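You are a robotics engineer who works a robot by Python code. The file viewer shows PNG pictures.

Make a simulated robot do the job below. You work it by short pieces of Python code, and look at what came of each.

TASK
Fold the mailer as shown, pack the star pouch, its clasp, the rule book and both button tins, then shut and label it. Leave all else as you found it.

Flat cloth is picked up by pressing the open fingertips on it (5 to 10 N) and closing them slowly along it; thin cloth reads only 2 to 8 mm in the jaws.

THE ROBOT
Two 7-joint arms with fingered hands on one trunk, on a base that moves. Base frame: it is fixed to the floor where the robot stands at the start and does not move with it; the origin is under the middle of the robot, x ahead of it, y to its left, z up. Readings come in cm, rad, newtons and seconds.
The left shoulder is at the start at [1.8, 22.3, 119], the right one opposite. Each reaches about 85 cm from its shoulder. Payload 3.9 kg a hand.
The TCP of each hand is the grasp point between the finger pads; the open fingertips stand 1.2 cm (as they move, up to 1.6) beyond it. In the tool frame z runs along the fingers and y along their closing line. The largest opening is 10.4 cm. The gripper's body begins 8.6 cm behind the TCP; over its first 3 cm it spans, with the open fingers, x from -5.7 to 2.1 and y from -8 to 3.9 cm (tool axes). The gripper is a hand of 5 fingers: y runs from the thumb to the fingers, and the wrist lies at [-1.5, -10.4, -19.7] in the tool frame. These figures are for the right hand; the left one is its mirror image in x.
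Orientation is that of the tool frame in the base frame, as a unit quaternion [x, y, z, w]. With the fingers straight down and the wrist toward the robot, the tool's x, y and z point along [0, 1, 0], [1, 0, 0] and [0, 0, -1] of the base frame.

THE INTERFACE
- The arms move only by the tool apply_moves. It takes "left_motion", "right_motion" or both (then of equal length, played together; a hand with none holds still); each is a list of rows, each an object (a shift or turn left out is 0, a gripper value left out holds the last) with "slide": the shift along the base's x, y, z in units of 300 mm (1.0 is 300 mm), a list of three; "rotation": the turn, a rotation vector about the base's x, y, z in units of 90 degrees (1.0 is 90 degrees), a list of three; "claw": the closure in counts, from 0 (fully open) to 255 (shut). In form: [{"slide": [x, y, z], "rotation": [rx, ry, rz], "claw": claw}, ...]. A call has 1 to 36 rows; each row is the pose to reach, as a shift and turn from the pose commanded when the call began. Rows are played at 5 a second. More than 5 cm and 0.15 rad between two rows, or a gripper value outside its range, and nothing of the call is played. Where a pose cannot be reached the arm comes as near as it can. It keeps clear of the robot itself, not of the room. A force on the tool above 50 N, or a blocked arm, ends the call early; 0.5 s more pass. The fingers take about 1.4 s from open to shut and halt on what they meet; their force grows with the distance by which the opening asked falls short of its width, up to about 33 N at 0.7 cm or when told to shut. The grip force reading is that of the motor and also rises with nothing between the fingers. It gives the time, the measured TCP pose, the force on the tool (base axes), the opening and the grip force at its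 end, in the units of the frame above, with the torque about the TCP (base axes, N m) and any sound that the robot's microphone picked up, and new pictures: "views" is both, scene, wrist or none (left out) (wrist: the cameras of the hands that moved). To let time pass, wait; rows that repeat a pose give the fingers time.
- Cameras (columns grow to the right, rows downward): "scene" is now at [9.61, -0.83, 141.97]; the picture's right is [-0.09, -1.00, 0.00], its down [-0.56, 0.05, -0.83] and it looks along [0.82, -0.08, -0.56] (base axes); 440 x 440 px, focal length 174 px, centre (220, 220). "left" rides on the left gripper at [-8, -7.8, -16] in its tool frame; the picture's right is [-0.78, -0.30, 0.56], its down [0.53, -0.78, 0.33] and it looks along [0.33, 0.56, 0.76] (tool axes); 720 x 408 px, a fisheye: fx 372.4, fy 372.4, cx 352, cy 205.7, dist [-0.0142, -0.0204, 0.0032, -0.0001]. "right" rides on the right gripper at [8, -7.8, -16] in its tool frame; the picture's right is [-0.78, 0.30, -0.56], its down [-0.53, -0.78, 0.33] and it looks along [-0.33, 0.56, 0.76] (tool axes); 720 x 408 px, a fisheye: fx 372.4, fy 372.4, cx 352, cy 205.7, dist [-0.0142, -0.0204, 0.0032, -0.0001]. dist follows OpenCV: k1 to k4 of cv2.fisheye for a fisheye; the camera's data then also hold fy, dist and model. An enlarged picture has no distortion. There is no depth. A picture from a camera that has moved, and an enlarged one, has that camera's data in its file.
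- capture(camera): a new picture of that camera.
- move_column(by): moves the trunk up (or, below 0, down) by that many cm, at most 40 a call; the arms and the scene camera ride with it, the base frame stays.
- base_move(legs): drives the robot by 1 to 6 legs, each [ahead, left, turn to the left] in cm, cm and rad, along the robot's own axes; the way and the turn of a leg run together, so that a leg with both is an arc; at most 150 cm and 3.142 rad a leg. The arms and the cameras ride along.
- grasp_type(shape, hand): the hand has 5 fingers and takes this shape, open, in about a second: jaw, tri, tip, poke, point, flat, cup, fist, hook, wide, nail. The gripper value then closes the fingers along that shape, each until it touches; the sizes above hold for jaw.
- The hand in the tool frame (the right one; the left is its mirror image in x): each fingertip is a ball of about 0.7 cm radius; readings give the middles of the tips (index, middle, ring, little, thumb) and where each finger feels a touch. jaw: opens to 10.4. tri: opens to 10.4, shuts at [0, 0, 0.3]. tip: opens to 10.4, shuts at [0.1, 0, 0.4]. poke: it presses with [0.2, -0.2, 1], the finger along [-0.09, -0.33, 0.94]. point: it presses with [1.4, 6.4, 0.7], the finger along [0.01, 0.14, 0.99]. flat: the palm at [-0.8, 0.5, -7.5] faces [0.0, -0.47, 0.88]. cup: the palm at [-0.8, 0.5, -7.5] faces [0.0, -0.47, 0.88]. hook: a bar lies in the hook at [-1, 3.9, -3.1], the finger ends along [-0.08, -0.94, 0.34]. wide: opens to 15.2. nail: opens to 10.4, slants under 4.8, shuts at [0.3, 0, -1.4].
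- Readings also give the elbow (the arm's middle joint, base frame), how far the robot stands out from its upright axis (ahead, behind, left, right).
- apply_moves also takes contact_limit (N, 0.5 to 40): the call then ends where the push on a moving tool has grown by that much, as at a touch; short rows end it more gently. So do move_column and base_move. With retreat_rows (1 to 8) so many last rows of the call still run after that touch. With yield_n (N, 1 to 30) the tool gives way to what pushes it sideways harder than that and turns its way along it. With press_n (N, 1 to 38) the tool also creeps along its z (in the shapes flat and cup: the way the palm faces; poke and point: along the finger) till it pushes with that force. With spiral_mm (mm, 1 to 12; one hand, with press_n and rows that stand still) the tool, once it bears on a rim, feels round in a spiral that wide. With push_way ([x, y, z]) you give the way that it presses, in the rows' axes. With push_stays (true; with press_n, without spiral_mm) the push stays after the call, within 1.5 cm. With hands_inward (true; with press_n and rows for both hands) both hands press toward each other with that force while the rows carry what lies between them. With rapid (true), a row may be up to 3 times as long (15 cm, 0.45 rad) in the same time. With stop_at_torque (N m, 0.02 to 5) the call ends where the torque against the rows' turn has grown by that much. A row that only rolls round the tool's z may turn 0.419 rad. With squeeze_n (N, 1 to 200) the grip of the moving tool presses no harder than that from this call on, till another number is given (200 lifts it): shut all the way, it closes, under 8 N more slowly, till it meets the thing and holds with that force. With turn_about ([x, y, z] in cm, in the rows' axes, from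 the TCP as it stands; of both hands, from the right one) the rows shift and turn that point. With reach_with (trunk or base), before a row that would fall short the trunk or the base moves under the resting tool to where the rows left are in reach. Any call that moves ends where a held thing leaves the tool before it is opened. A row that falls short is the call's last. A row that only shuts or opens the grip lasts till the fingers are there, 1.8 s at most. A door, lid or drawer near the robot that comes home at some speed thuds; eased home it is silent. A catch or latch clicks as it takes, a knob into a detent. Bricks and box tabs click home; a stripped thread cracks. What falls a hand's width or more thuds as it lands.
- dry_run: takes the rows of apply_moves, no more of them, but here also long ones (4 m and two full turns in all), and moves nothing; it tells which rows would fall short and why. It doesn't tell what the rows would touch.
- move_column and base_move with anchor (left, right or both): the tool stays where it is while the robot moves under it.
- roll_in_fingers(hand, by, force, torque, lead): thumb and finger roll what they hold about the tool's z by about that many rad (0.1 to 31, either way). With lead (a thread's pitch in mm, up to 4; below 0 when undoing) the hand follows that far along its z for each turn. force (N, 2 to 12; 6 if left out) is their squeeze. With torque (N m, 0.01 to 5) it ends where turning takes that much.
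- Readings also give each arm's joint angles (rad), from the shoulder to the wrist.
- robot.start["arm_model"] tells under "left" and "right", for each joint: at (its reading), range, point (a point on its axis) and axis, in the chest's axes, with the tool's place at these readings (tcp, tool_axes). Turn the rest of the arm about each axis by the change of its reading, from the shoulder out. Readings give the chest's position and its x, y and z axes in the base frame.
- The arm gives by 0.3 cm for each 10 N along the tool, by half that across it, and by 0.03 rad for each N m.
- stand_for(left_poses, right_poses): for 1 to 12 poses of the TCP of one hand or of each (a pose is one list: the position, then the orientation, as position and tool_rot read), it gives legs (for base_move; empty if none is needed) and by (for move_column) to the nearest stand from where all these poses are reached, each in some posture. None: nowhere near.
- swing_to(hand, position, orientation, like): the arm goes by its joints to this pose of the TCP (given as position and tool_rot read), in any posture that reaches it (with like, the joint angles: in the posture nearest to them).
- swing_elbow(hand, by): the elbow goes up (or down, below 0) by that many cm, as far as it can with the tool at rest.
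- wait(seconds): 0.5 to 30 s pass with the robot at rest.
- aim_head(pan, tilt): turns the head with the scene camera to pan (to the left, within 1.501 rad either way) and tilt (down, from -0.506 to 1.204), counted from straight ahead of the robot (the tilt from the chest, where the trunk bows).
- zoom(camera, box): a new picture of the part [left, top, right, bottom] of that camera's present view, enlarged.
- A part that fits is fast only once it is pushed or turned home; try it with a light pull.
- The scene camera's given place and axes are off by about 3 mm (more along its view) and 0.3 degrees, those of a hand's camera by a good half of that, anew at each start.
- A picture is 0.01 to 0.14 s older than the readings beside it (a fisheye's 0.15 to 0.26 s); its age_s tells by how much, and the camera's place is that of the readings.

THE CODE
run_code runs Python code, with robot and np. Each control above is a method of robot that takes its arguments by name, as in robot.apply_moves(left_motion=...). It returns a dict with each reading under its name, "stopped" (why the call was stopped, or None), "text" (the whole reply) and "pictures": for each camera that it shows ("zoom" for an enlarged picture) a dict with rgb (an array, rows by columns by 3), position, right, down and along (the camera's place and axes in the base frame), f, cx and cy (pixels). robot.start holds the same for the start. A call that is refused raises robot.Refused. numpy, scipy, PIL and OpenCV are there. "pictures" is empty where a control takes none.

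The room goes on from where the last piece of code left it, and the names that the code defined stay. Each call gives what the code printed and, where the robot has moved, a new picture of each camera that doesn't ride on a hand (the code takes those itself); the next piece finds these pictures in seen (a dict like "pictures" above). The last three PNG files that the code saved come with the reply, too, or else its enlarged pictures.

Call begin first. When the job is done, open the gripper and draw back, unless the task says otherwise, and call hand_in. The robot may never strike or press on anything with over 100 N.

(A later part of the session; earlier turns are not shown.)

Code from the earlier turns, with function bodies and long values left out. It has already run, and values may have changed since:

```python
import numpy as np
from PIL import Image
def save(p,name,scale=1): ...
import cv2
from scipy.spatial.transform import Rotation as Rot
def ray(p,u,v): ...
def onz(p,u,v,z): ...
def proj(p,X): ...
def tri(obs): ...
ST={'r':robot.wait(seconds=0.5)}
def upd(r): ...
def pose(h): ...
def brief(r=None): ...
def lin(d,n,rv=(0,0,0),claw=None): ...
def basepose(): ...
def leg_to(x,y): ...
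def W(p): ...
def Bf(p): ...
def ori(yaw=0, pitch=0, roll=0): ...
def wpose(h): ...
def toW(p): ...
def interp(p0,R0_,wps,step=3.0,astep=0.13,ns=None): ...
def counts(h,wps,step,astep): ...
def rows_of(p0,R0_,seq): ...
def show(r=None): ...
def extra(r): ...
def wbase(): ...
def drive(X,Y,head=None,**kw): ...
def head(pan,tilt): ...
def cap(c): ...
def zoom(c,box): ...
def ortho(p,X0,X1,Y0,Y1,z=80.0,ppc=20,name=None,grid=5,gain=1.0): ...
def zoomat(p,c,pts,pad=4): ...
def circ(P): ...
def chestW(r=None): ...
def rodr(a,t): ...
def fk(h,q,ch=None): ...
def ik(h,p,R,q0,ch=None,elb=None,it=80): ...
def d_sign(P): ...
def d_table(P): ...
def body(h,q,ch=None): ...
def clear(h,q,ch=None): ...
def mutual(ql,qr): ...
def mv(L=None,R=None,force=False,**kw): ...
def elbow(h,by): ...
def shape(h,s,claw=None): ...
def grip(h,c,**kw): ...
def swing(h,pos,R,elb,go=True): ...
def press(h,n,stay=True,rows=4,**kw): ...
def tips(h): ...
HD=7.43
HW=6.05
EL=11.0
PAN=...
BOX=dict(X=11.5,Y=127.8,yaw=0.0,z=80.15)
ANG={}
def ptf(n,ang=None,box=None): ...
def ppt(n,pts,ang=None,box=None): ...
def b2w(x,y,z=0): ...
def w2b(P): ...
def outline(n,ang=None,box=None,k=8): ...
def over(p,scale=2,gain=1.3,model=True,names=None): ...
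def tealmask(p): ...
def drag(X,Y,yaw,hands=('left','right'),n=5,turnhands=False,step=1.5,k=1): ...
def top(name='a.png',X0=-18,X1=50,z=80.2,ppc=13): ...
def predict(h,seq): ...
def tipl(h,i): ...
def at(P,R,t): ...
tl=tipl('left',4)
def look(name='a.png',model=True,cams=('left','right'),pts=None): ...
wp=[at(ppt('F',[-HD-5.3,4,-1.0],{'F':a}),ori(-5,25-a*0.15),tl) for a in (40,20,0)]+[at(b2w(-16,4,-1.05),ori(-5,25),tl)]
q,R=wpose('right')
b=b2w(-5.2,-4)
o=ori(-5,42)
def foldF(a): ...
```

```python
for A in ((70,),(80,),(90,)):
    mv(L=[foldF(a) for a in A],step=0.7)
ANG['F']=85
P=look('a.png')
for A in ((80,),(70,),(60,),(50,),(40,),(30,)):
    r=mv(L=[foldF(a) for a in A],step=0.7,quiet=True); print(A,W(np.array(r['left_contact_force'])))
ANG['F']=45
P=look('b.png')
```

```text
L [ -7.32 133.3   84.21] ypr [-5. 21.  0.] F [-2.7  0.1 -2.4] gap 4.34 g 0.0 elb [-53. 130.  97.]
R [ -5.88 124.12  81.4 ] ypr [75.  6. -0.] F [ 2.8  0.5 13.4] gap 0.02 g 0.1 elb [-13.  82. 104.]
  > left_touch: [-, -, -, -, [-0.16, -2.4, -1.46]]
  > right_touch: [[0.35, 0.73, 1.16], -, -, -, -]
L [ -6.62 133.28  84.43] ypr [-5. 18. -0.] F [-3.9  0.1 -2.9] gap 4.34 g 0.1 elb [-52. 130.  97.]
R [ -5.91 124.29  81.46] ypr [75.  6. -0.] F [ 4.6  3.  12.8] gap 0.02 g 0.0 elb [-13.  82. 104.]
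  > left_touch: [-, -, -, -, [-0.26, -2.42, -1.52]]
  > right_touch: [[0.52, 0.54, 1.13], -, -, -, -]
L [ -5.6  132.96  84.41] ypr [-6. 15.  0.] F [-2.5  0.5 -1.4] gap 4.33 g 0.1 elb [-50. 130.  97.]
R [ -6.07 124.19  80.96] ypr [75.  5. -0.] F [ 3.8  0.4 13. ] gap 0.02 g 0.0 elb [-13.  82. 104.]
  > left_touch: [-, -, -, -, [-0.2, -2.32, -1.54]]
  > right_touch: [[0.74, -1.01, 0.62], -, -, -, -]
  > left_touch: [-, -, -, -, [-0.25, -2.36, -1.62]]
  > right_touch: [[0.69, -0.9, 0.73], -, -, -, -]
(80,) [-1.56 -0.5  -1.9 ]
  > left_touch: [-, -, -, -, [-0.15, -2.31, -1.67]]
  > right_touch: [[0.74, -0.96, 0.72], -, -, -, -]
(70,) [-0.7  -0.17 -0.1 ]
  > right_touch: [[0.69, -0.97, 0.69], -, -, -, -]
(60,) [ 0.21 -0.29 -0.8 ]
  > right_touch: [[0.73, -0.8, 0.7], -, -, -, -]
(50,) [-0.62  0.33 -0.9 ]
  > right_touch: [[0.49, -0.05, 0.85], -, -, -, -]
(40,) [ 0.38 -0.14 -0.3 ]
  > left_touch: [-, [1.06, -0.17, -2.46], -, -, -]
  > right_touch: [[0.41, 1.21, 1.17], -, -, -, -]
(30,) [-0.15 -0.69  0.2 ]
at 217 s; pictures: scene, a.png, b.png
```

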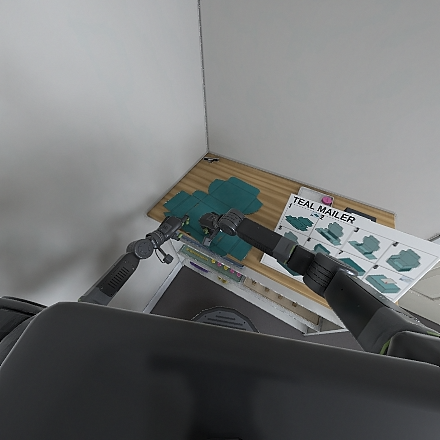

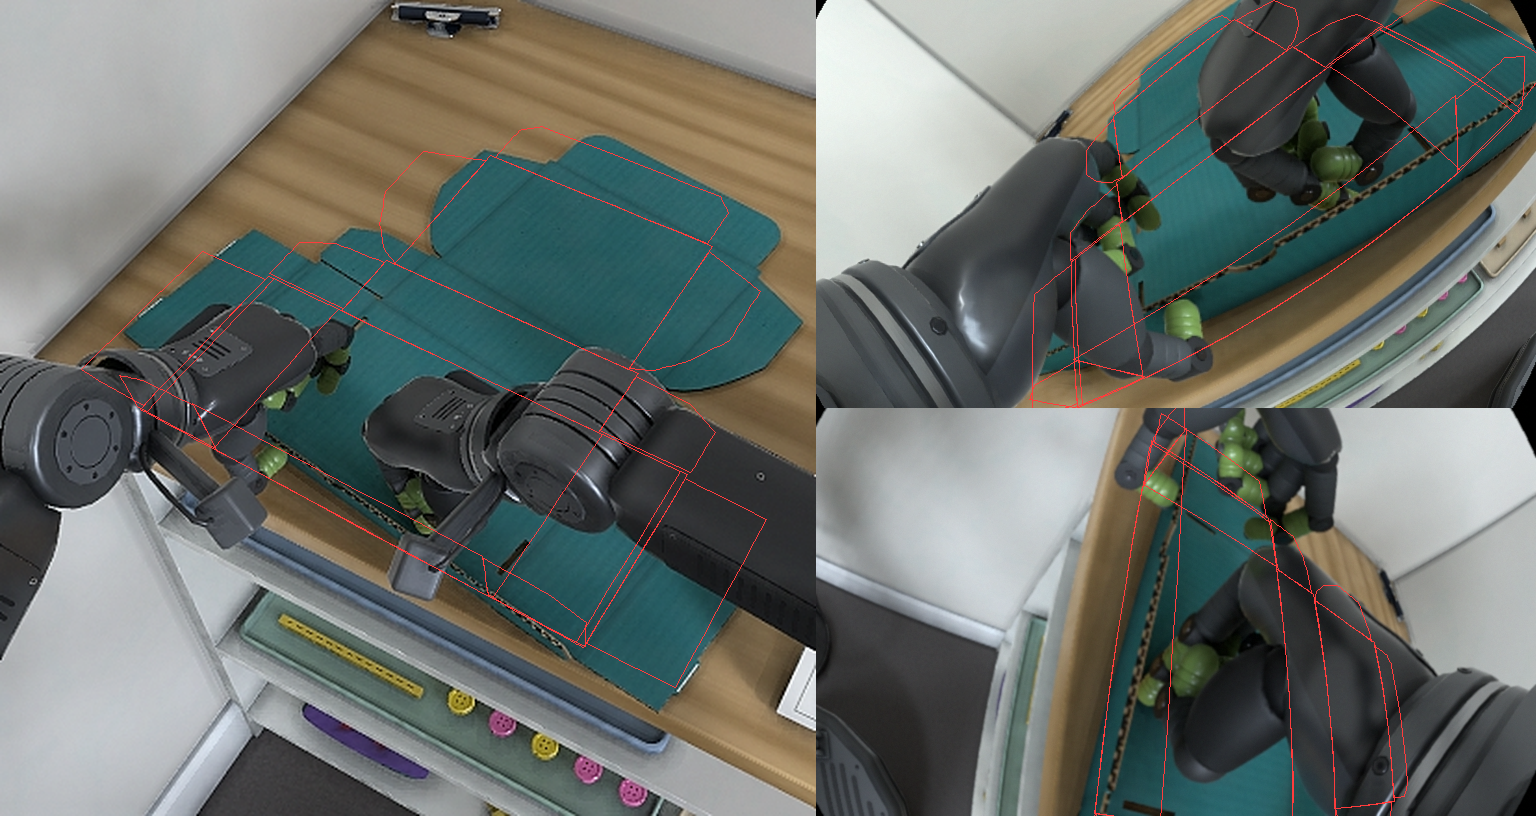

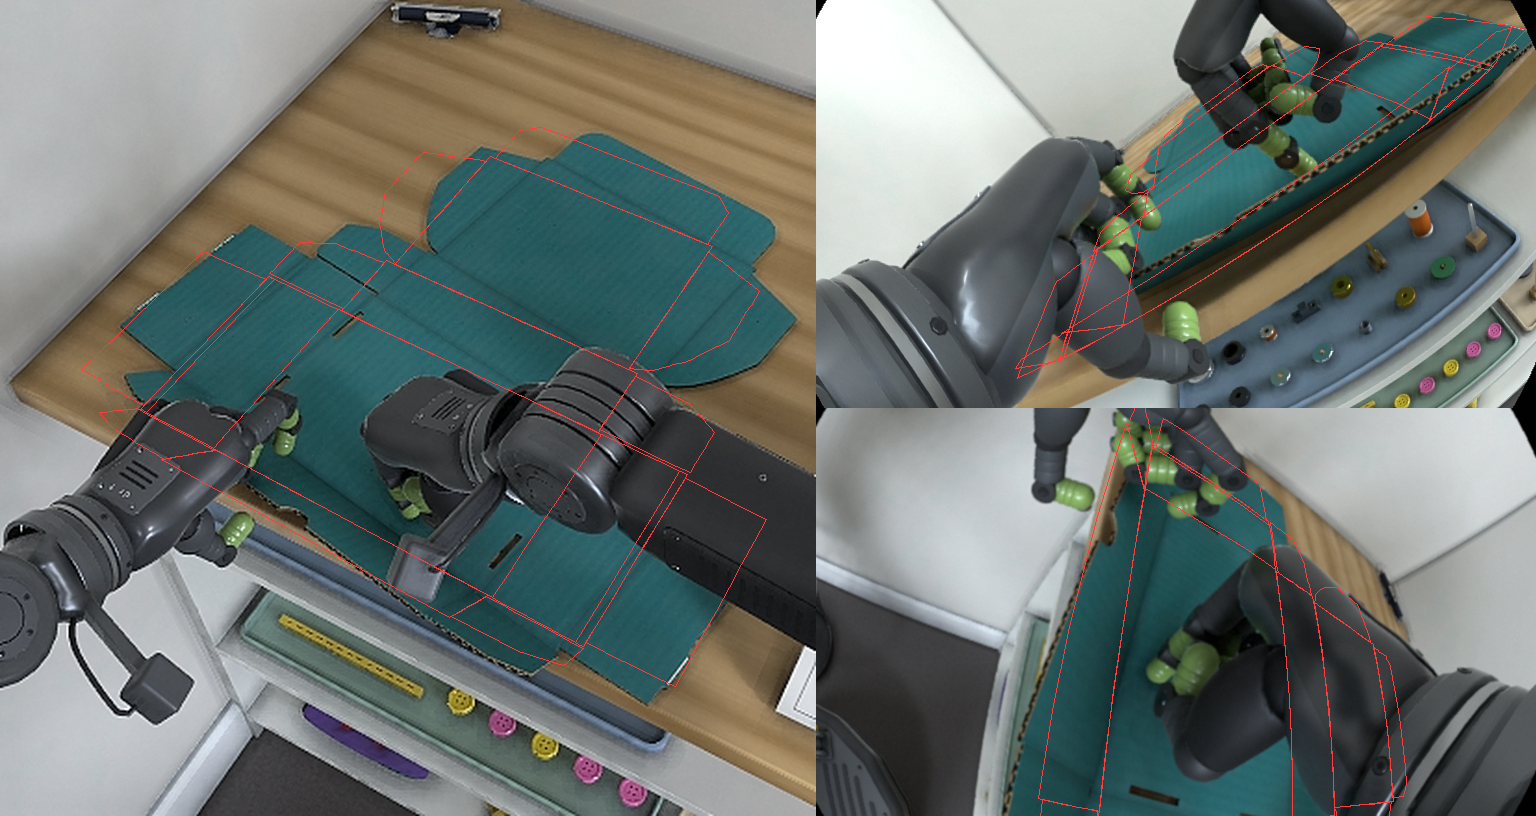

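```python
from scipy.optimize import minimize, least_squares
def classes(p):
    a=cv2.GaussianBlur(p['rgb'],(3,3),0).astype(float);R_,G,B_=a[...,0],a[...,1],a[...,2]
    teal=(G>R_*1.35+3)&(B_>R_*1.35+3)&(G>B_*0.85)&(G<B_*1.3)
    wood=(R_>B_*1.35+5)&(R_>G*1.08)&(R_>45)
    wood=cv2.morphologyEx(wood.astype(np.uint8),cv2.MORPH_OPEN,np.ones((4,4),np.uint8))>0
    return teal,wood
def render(p,ang,box):
    m=np.zeros(p['rgb'].shape[:2],np.uint8)
    for n in PAN:
        P=outline(n,ang,box,k=2 if 'dist' not in p else 5)
        if ((P-p['position'])@p['along']).min()<1: continue
        cv2.fillPoly(m,[np.round((proj(p,P)-0.5)*16).astype(np.int32)],255,cv2.LINE_AA,4)
    return m/255.
def setp(keys,x):
    ang=dict(ANG);box=dict(BOX)
    for k,v in zip(keys,x):(box if k in box else ang)[k]=float(v)
    return ang,box
def fit(pics,keys=('X','Y','yaw'),reg=40):
    D=[]
    for p in pics:
        t,w=classes(p);roi=cv2.dilate((render(p,ANG,BOX)>0.5).astype(np.uint8),np.ones((reg*2+1,)*2,np.uint8))>0
        D.append((p,(t&roi).astype(np.float32),w.astype(np.float32)))
    def cost(x):
        ang,box=setp(keys,x);c=0
        for p,t,w in D:
            m=render(p,ang,box);c+=((1-m)*t).sum()+(m*w).sum()
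        return c
    x=np.array([BOX[k] if k in BOX else ANG.get(k,0) for k in keys],float);sc=np.array([1 if k in'XYz' else 3 if k=='yaw' else 12 for k in keys])
    for s in(1,.3):
        r=minimize(cost,x,method='Nelder-Mead',options=dict(initial_simplex=np.vstack([x,x+np.diag(sc*s)]),xatol=.05,fatol=1,maxfev=90*len(keys)));x=r.x
    a,b=setp(keys,x);ANG.update(a);BOX.update(b);print('fit',dict(zip(keys,np.round(x,1).tolist())),round(r.fun))
def kfit(obs,keys):
    def res(x):
        ang,box=setp(keys,x);o=[]
        for p,n,xy,uv in obs:
            P=ppt(n,xy,ang,box);o+=list((proj(p,P)[0]-np.array(uv))*np.linalg.norm(P-p['position'])/p['f'])
        return np.array(o)
    r=least_squares(res,[BOX[k] if k in BOX else ANG.get(k,0) for k in keys]);a,b=setp(keys,r.x);ANG.update(a);BOX.update(b)
    print('kfit',dict(zip(keys,np.round(r.x,1).tolist())),'res',np.round(r.fun,2))
def redraw(P,name='a.png',model=True):
    I=Image.new('RGB',(816+720,816)); I.paste(over(P['scene'],816/440,1.2,model),(0,0))
    for i,c in enumerate([c for c in P if c!='scene']): I.paste(over(P[c],1,1.4,model),(816,408*i))
    I.save(name)
p,R=wpose('left');q,_=wpose('right')
mv(L=[(p+[-1,0,1],None),(p+[-1,0,12],ori(-10,20))],R=[(q+[0,0,2],None),(q+[0,-6,12],ori(60,10))],quiet=True)
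grip('left',0);shape('left','poke')
BOX.update(X=-0.5,Y=126.5,yaw=-9);ANG['F']=40
P=look()
import time;t0=time.time();fit(P.values(),('X','Y','yaw','F'));print(time.time()-t0)
redraw(P)
```

```text
left gap 10.03 g 0.0
fit {'X': 0.3, 'Y': 127.5, 'yaw': -9.8, 'F': 39.6} 733
6.567368745803833
at 222 s; pictures: scene, a.png
```

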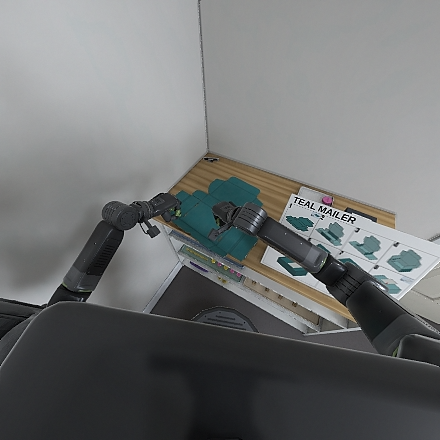

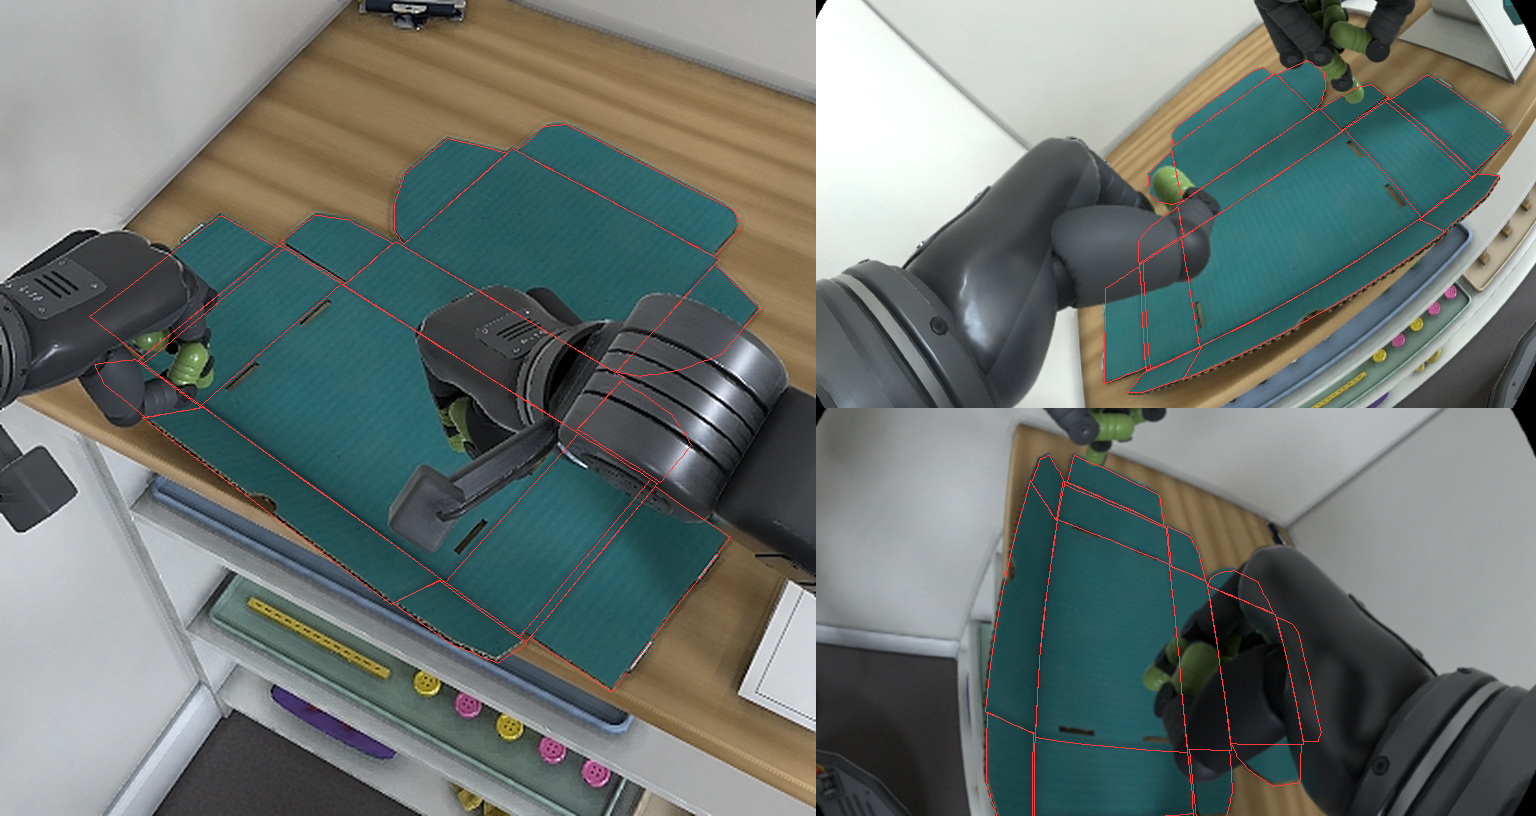

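```python
def bo(yaw=0,pitch=0,roll=0): return ori(BOX['yaw']+yaw,pitch,roll)
def F_(h): return np.round(W(np.array(ST['r'][h+'_contact_force'],float)),1)
_extra=extra
def extra(r):
    keys=('time_s','left_','right_','trunk travel','robot x','stands out','chest ','head pan','stops so far','left joints allow','right joints allow')
    for l in r['text'].split('\n'):
        if not l.startswith(keys): print('  >',l)
def touch(h): 
    return [l for l in ST['r']['text'].split('\n') if l.startswith(h+'_touch')]
b=b2w(1.8,1.5);oR=bo(80,5)
mv(R=[([b[0],b[1],90],oR),([b[0],b[1],81.7],oR)],quiet=True)
press('right',15,rows=5)
tl=tipl('left',0);o=bo(-10,30)
mv(L=[at(b2w(-14.5,2.3,9),o,tl),at(b2w(-14.5,2.3,2.8),o,tl)],quiet=True)
def foldF(a): return at(ppt('F',[-HD-5.0,2.3,-0.85],{'F':a}),o,tl)
for a in (40,55,70,85,100):
    mv(L=[foldF(a)],step=0.8,quiet=True); print(a,F_('left'),F_('right'),touch('left'))
ANG['F']=100
P=look()
```

```text
L [-10.52 133.43  94.24] ypr [-10.  20.   0.] F [-0.4  0.9  0.1] gap 0.0 g 0.1 elb [-55. 135. 100.]
R [  2.53 128.79  81.22] ypr [70.  6. -0.] F [ 0.8 -1.5 16. ] gap 0.02 g 0.1 elb [-12.  91. 110.]
40 [-2.8  0.   0.7] [ 1.2 -5.  16.4] ['left_touch: [[-0.27, 0.92, -1.14], -, -, -, -]']
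55 [-2.9  1.4 -0.5] [ 1.9 -5.2 15.3] ['left_touch: [[-0.22, 1.5, -1.16], -, -, -, -]']
70 [-3.1 -0.1 -1.8] [ 2.  -2.6 15.7] ['left_touch: [[-0.23, 0.91, -0.63], -, -, -, -]']
85 [-3.9  0.1 -3.8] [ 4.2 -1.4 13.3] ['left_touch: [[-0.06, 0.5, 0.33], -, -, -, -]']
100 [-5.6  1.2 -1.4] [ 3.2 -1.2 15.4] ['left_touch: [[-0.34, 0.17, 1.02], -, -, -, -]']
at 233 s; pictures: scene, a.png
```

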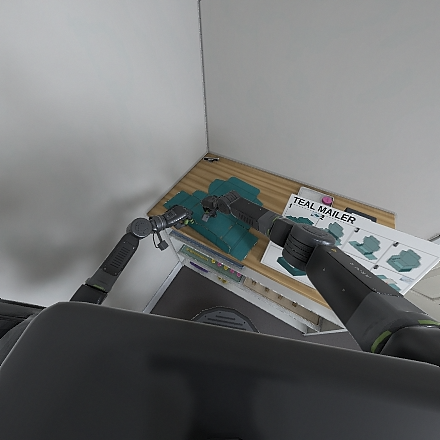

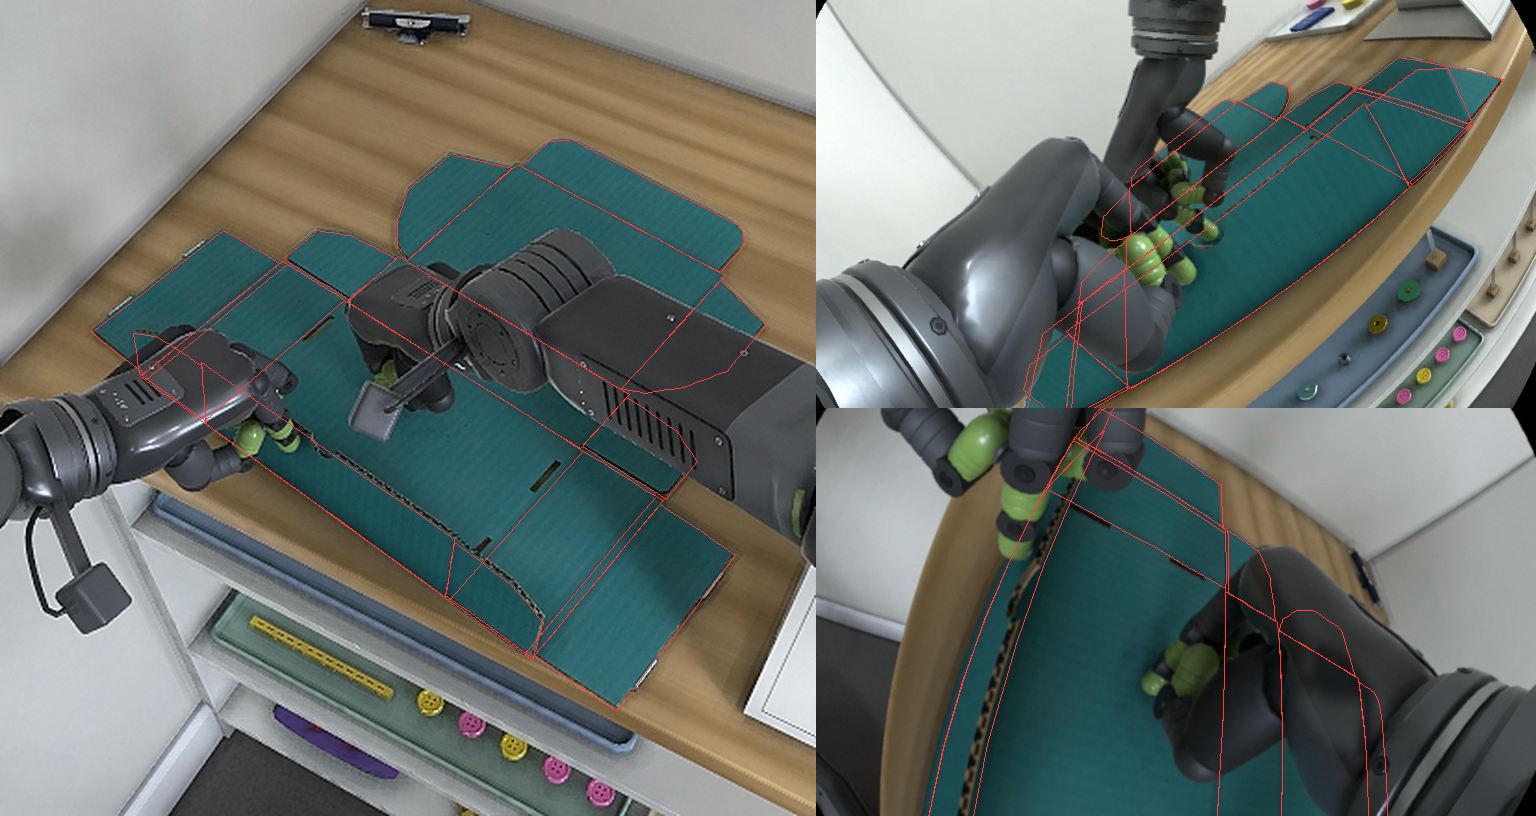

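```python
for a in (110,120):
    mv(L=[foldF(a)],step=0.8,quiet=True); print(a,F_('left'),F_('right'),touch('left'))
ANG['F']=118
P=look('a.png')
mv(L=[foldF(100),foldF(80),at(b2w(-12,2.3,6),o,tl)],step=1.5,quiet=True)
ANG['F']=90
P=look('b.png')
```

```text
110 [-5.4  0.5 -0.5] [ 2.  -2.4 14.5] ['left_touch: [[0.05, 0.37, 0.92], -, -, -, -]']
120 [-4.6  3.2 -1.2] [ 1.7 -2.9 15.6] ['left_touch: [[-0.45, 0.47, 0.93], -, -, -, -]']
at 237 s; pictures: scene, a.png, b.png
```

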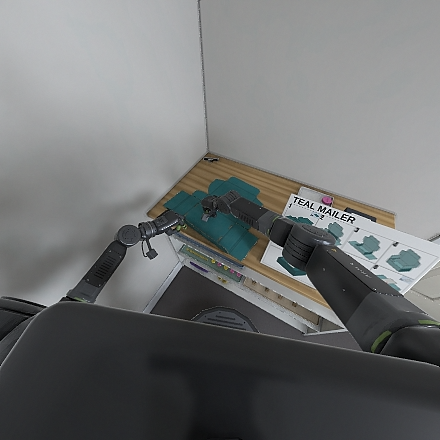

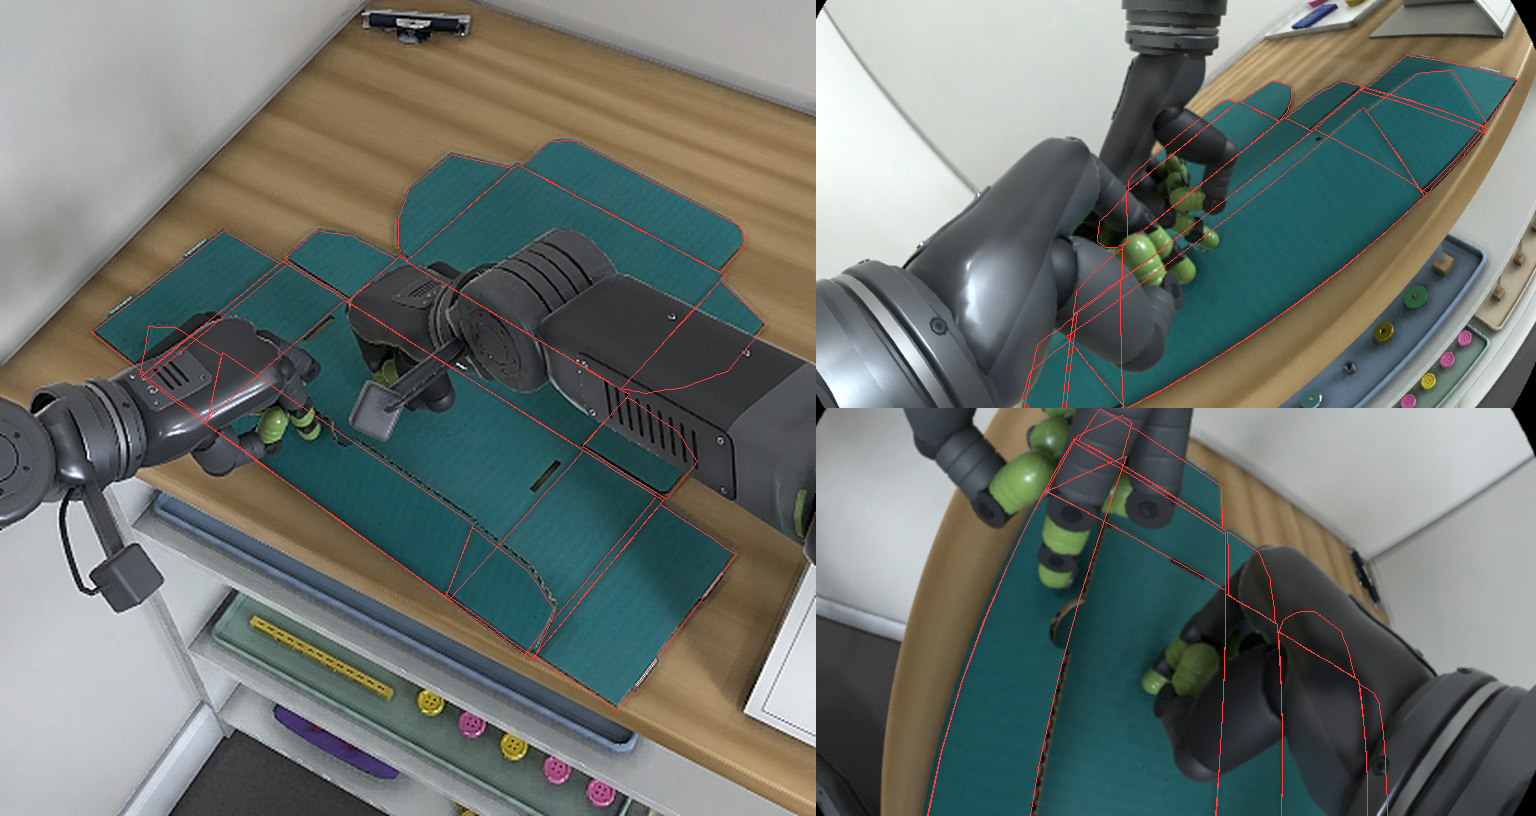

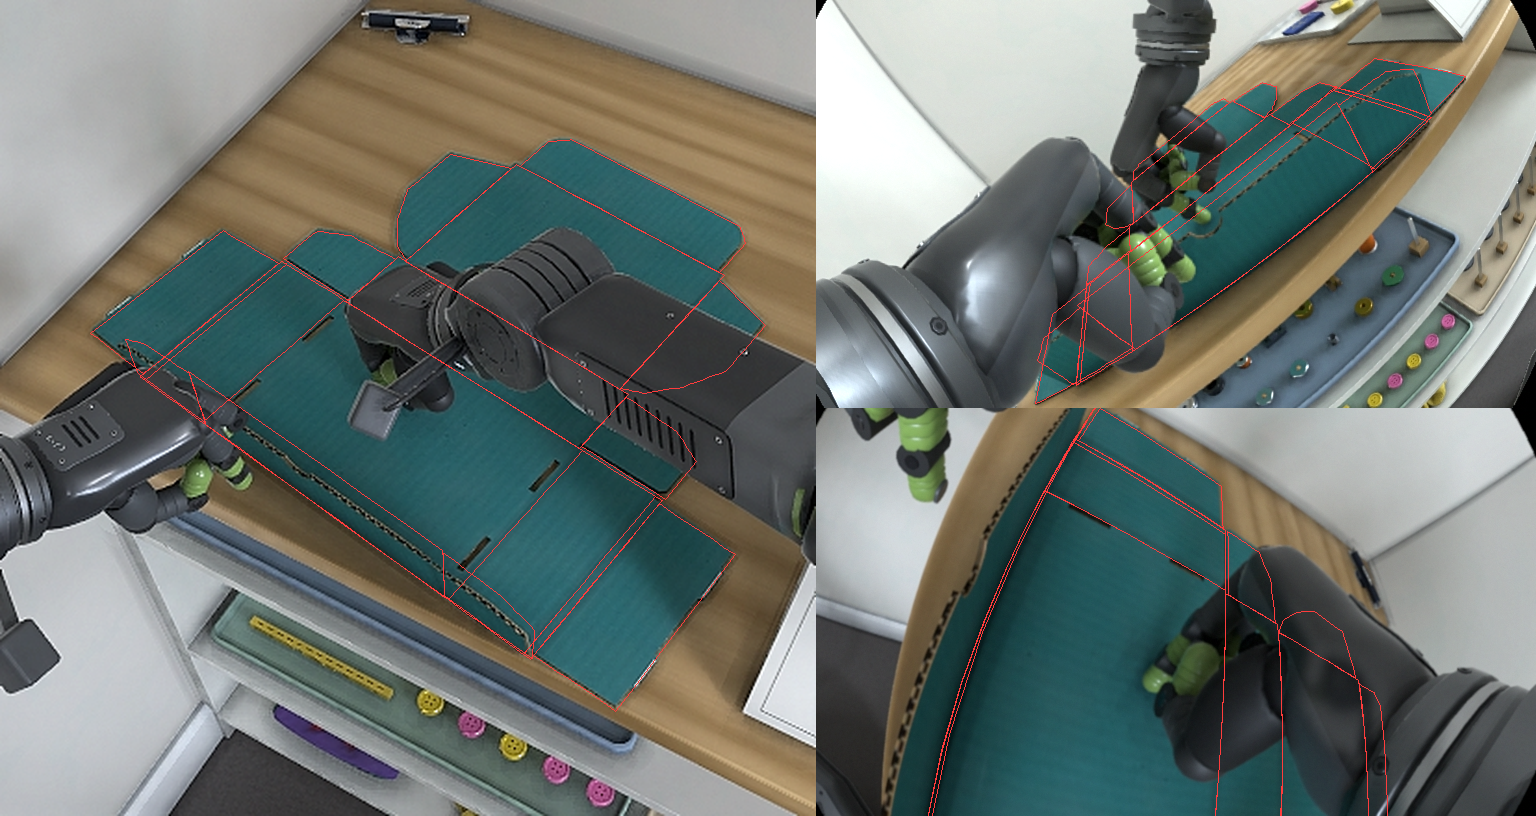

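```python
def edgefit(p,n,a,b,uvs,key,scale=1.0,off=(0,0),write=True):
    # fit one hinge angle so that the panel's edge a-b passes through the picture points
    uvs=(np.array(uvs,float)-off)/scale
    def res(x):
        ang=dict(ANG);ang[key]=x[0];A=ppt(n,a,ang);B=ppt(n,b,ang);o=[]
        for u,v in uvs:
            c,d=ray(p,u,v);nn=np.cross(d,B-A);o.append((A-c)@nn/np.linalg.norm(nn))
        return o
    r=least_squares(res,[ANG.get(key,0)]);print(key,round(r.x[0],1),np.round(r.fun,2))
    if write: ANG[key]=r.x[0]
FE=('F',(-HD-HW,-EL),(-HD-HW,EL))
edgefit(P['right'],*FE,[(900,720),(940,615),(1010,490)],'F',off=(816,408))
edgefit(P['scene'],*FE,[(330,497),(440,571)],'F',scale=816/440)
R1=cap('right')
upd(robot.wait(seconds=20))
R2=cap('right')
Image.fromarray(np.hstack([R1['rgb'][:,:360],R2['rgb'][:,:360]])).resize((1440,816)).save('a.png')
```

```text
F 76.7 [ 0.05  0.03 -0.07]
F 78.0 [ 0.12 -0.12]
at 257 s; pictures: scene, a.png
```

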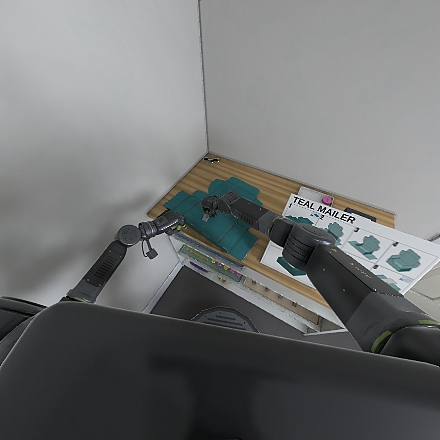

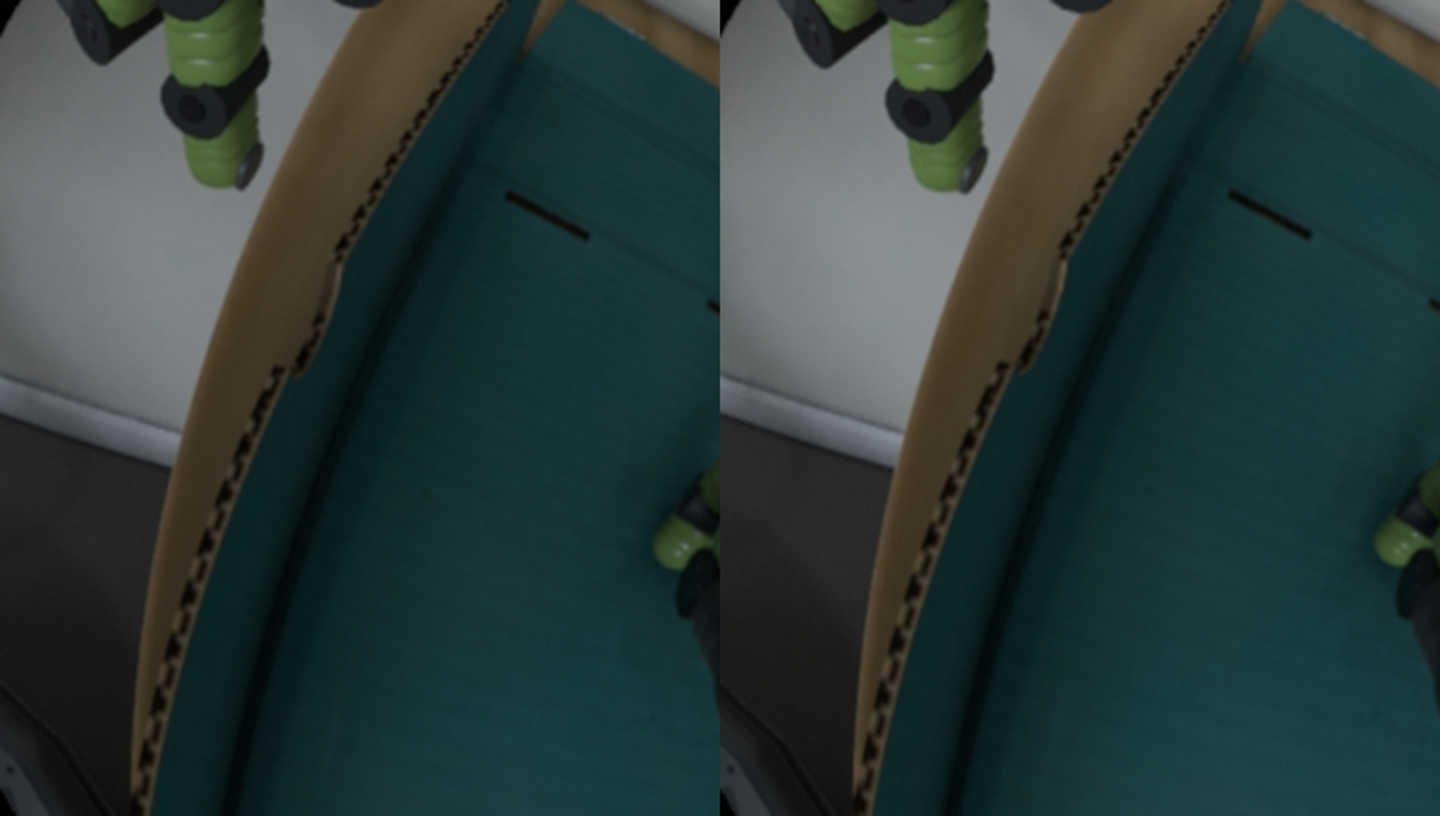

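```python
mv(L=[foldF(70),foldF(90),foldF(110),foldF(125),foldF(136)],step=1.0,quiet=True); print(F_('left'),F_('right'),touch('left'))
ANG['F']=134
P=look('a.png')
mv(L=[foldF(120),foldF(100),foldF(80),at(b2w(-12,2.3,6),o,tl)],step=1.5,quiet=True)
ANG['F']=90
P=look('b.png')
```

```text
[-6.4  2.6  1.8] [ 0.2 -6.1 15.5] ['left_touch: [[-0.49, 0.24, 1.03], -, -, -, -]']
at 262 s; pictures: scene, a.png, b.png
```

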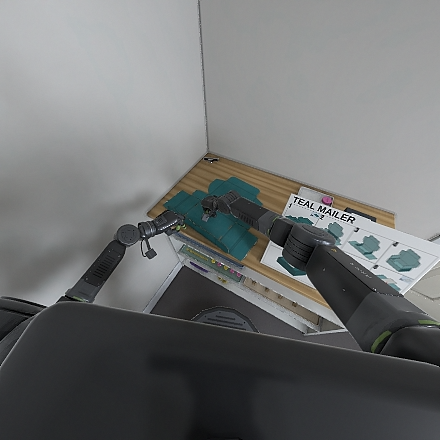

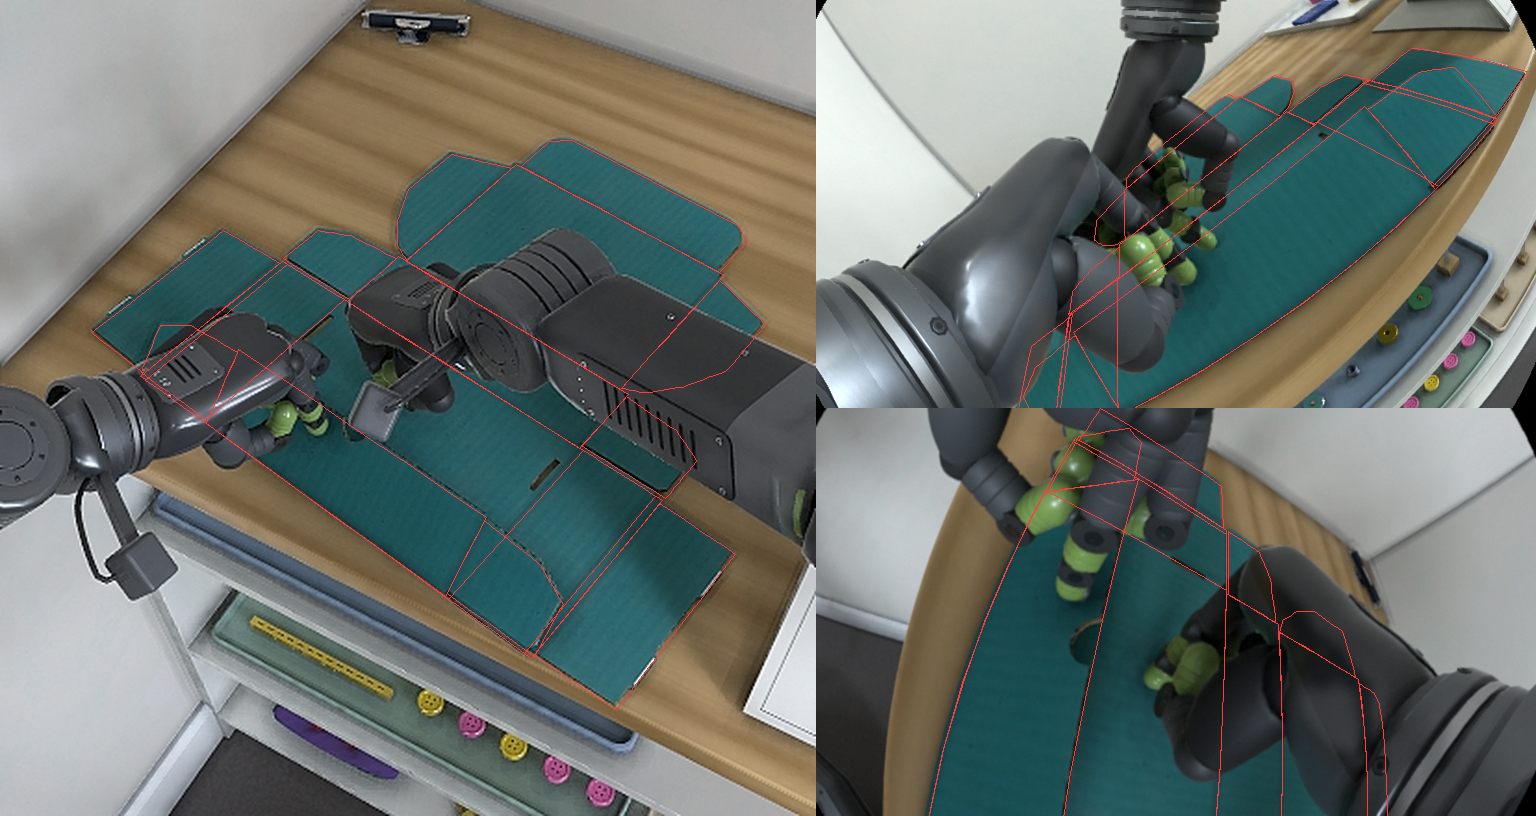

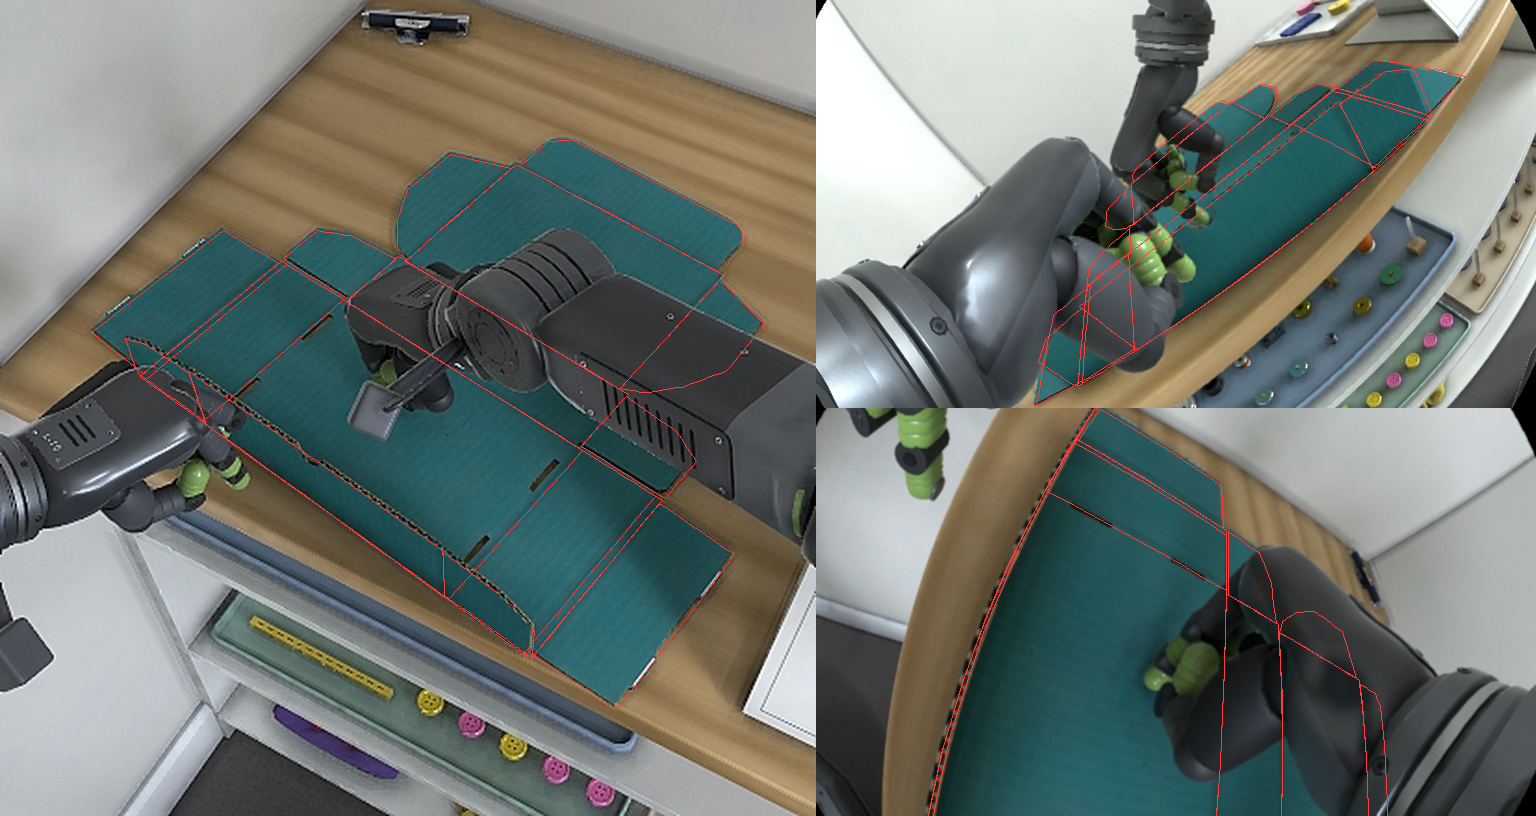

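```python
ANG['F']=90
q,R=wpose('right')
mv(R=[(q+[0,0,12],None)],quiet=True)
p,_=wpose('left')
mv(L=[(p+[0,2,12],None),([6,143,108],ori(-5,35))])
elbow('left',-5)
shape('right','tri',150)
o=bo(0,0)
g=b2w(-HD,-3.5,3.9)
mv(R=[(g+[0,0,8],o)])
mv(R=[(g,o)],step=1.5,contact_limit=5)
P=look()
```

```text
L [  5.96 142.78 107.96] ypr [-5. 35.  0.] F [-0.4  0.  -0.3] gap 0.0 g 0.1 elb [-41. 140. 105.]
R [  2.46 128.62  92.37] ypr [70.  5. -0.] F [-0.3  0.4 -1. ] gap 0.02 g 0.0 elb [ -7.  87. 115.]
L [  5.95 142.84 108.  ] ypr [-5. 35.  0.] F [ 0.3 -0.4 -0.1] gap 0.0 g 0.0 elb [-37. 135. 102.]
R [  2.44 128.65  92.38] ypr [70.  5. -0.] F [-0.4  0.  -0.3] gap 0.02 g 0.1 elb [ -8.  87. 114.]
  > left hand out of reach, approached as far as the arm can: row 1
(5.3, 'fore-lwall') [0.578, 0.349, 0.07, 1.588, 0.874, -1.045, -0.482]
right gap 4.2 g 0.1
L [  5.81 142.88 108.05] ypr [-5. 35.  0.] F [ 0.4 -0.7 -0.2] gap 0.0 g 0.1 elb [-37. 135. 102.]
R [ -7.65 125.22  92.16] ypr [-10.   0.   0.] F [-0.5  0.5  1.4] gap 4.29 g 0.1 elb [-13.  95. 113.]
L [  5.82 142.85 108.1 ] ypr [-5. 35.  0.] F [ 0.3 -0.6  0.5] gap 0.0 g 0.1 elb [-37. 135. 102.]
R [ -7.66 125.34  84.04] ypr [-10.  -0.   0.] F [0.7 0.6 0. ] gap 4.29 g 0.0 elb [-16.  96. 110.]
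at 277 s; pictures: scene, a.png
```

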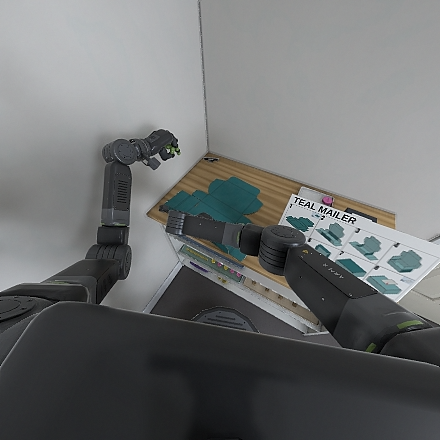

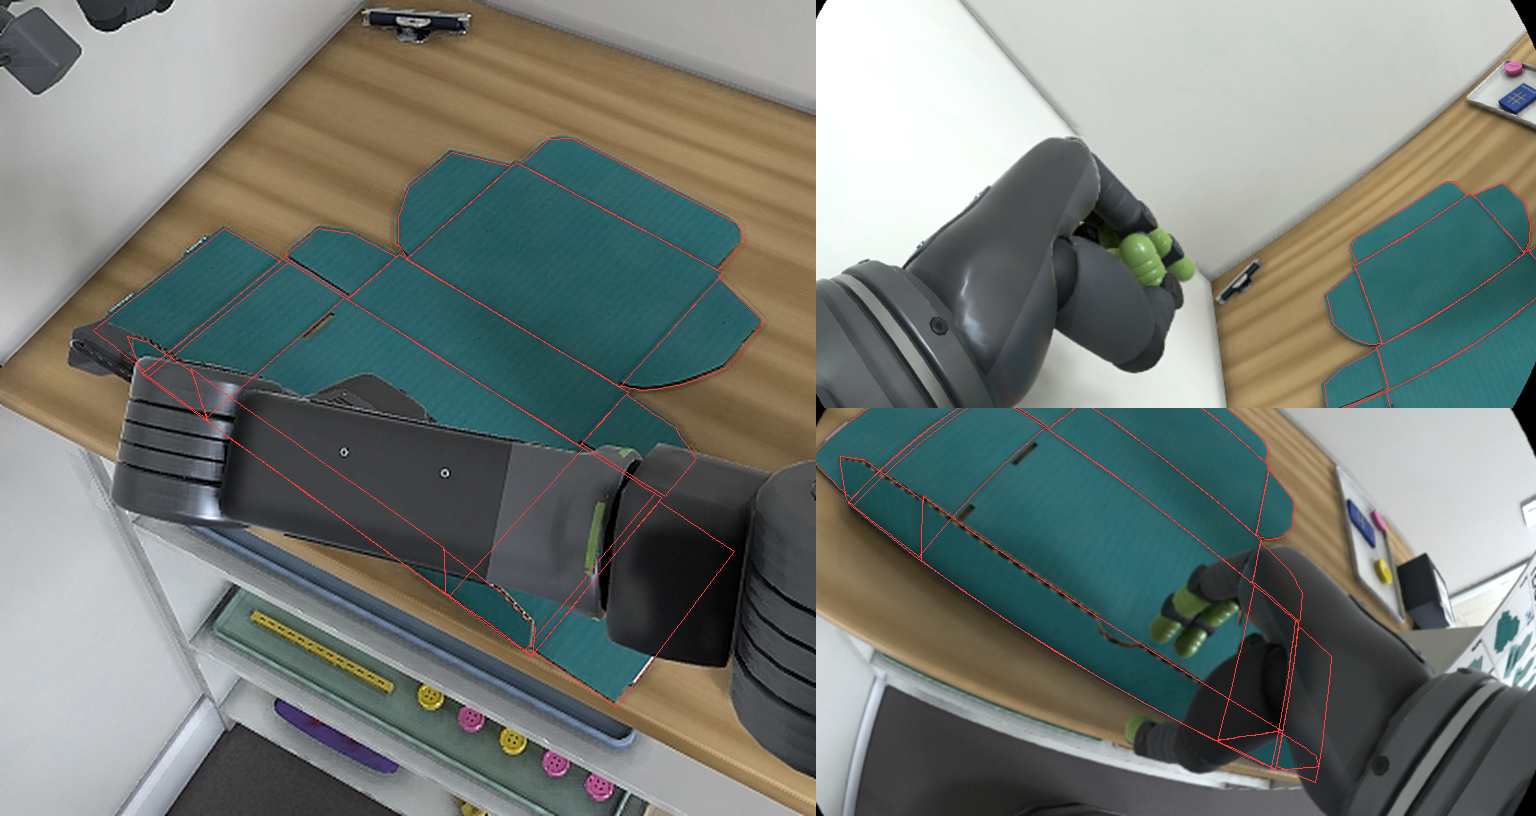

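```python
r=grip('right',255,squeeze_n=8); show(); print(r['right_fingertips'],touch('right'))
def carry(h,poses):
    p,R=wpose(h);out=[];c0=np.array([BOX['X'],BOX['Y'],0])
    for X,Y,yaw in poses:
        Q=Rot.from_euler('z',yaw-BOX['yaw'],degrees=True);out.append((np.array([X,Y,0])+Q.apply(p-c0),Q*R))
    return out
path=[(1,127.3,0),(1,127,15),(1,126,30),(1,123.2,45),(0,120.2,60),(-1,119.5,75),(-2,120,90)]
mv(R=carry('right',path),dry=True)
P=look()
```

```text
right gap 0.04 g 6.4
L [  5.82 142.85 108.09] ypr [-5. 35.  0.] F [-0.6  0.2 -0.6] gap 0.0 g 0.1 elb [-37. 135. 102.]
R [ -7.64 125.34  84.07] ypr [-10.  -0.   0.] F [ 1.2 -0.7  0.2] gap 0.04 g 6.4 elb [-16.  96. 110.]
[[0.94, 0.4, 0.5], [-0.94, 0.53, 0.42], [-2.48, -0.71, -5.56], [-3.62, -0.83, -6.2], [0.05, -1.19, 0.25]] ['right_touch: [[0.86, -0.2, 0.49], [-0.9, -0.28, 0.52], -, -, [0.01, -0.48, 0.27]]']
pred right (-0.6, 'fore-sign') err 0.0 elb [ -3.  78. 121.] [ 1.39  0.34 -2.08  1.33  1.82 -0.35 -0.41]
mutual (28.5, 'Lcam-Rhand')
every row is in reach
right fingertips at the last pose, as now bent (base frame): [[106.3, 38.2, 83.5], [107.0, 36.5, 83.6], [106.4, 34.6, 89.6], [106.7, 33.5, 90.2], [105.2, 36.8, 83.7]]
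at 279 s; pictures: scene, a.png
```

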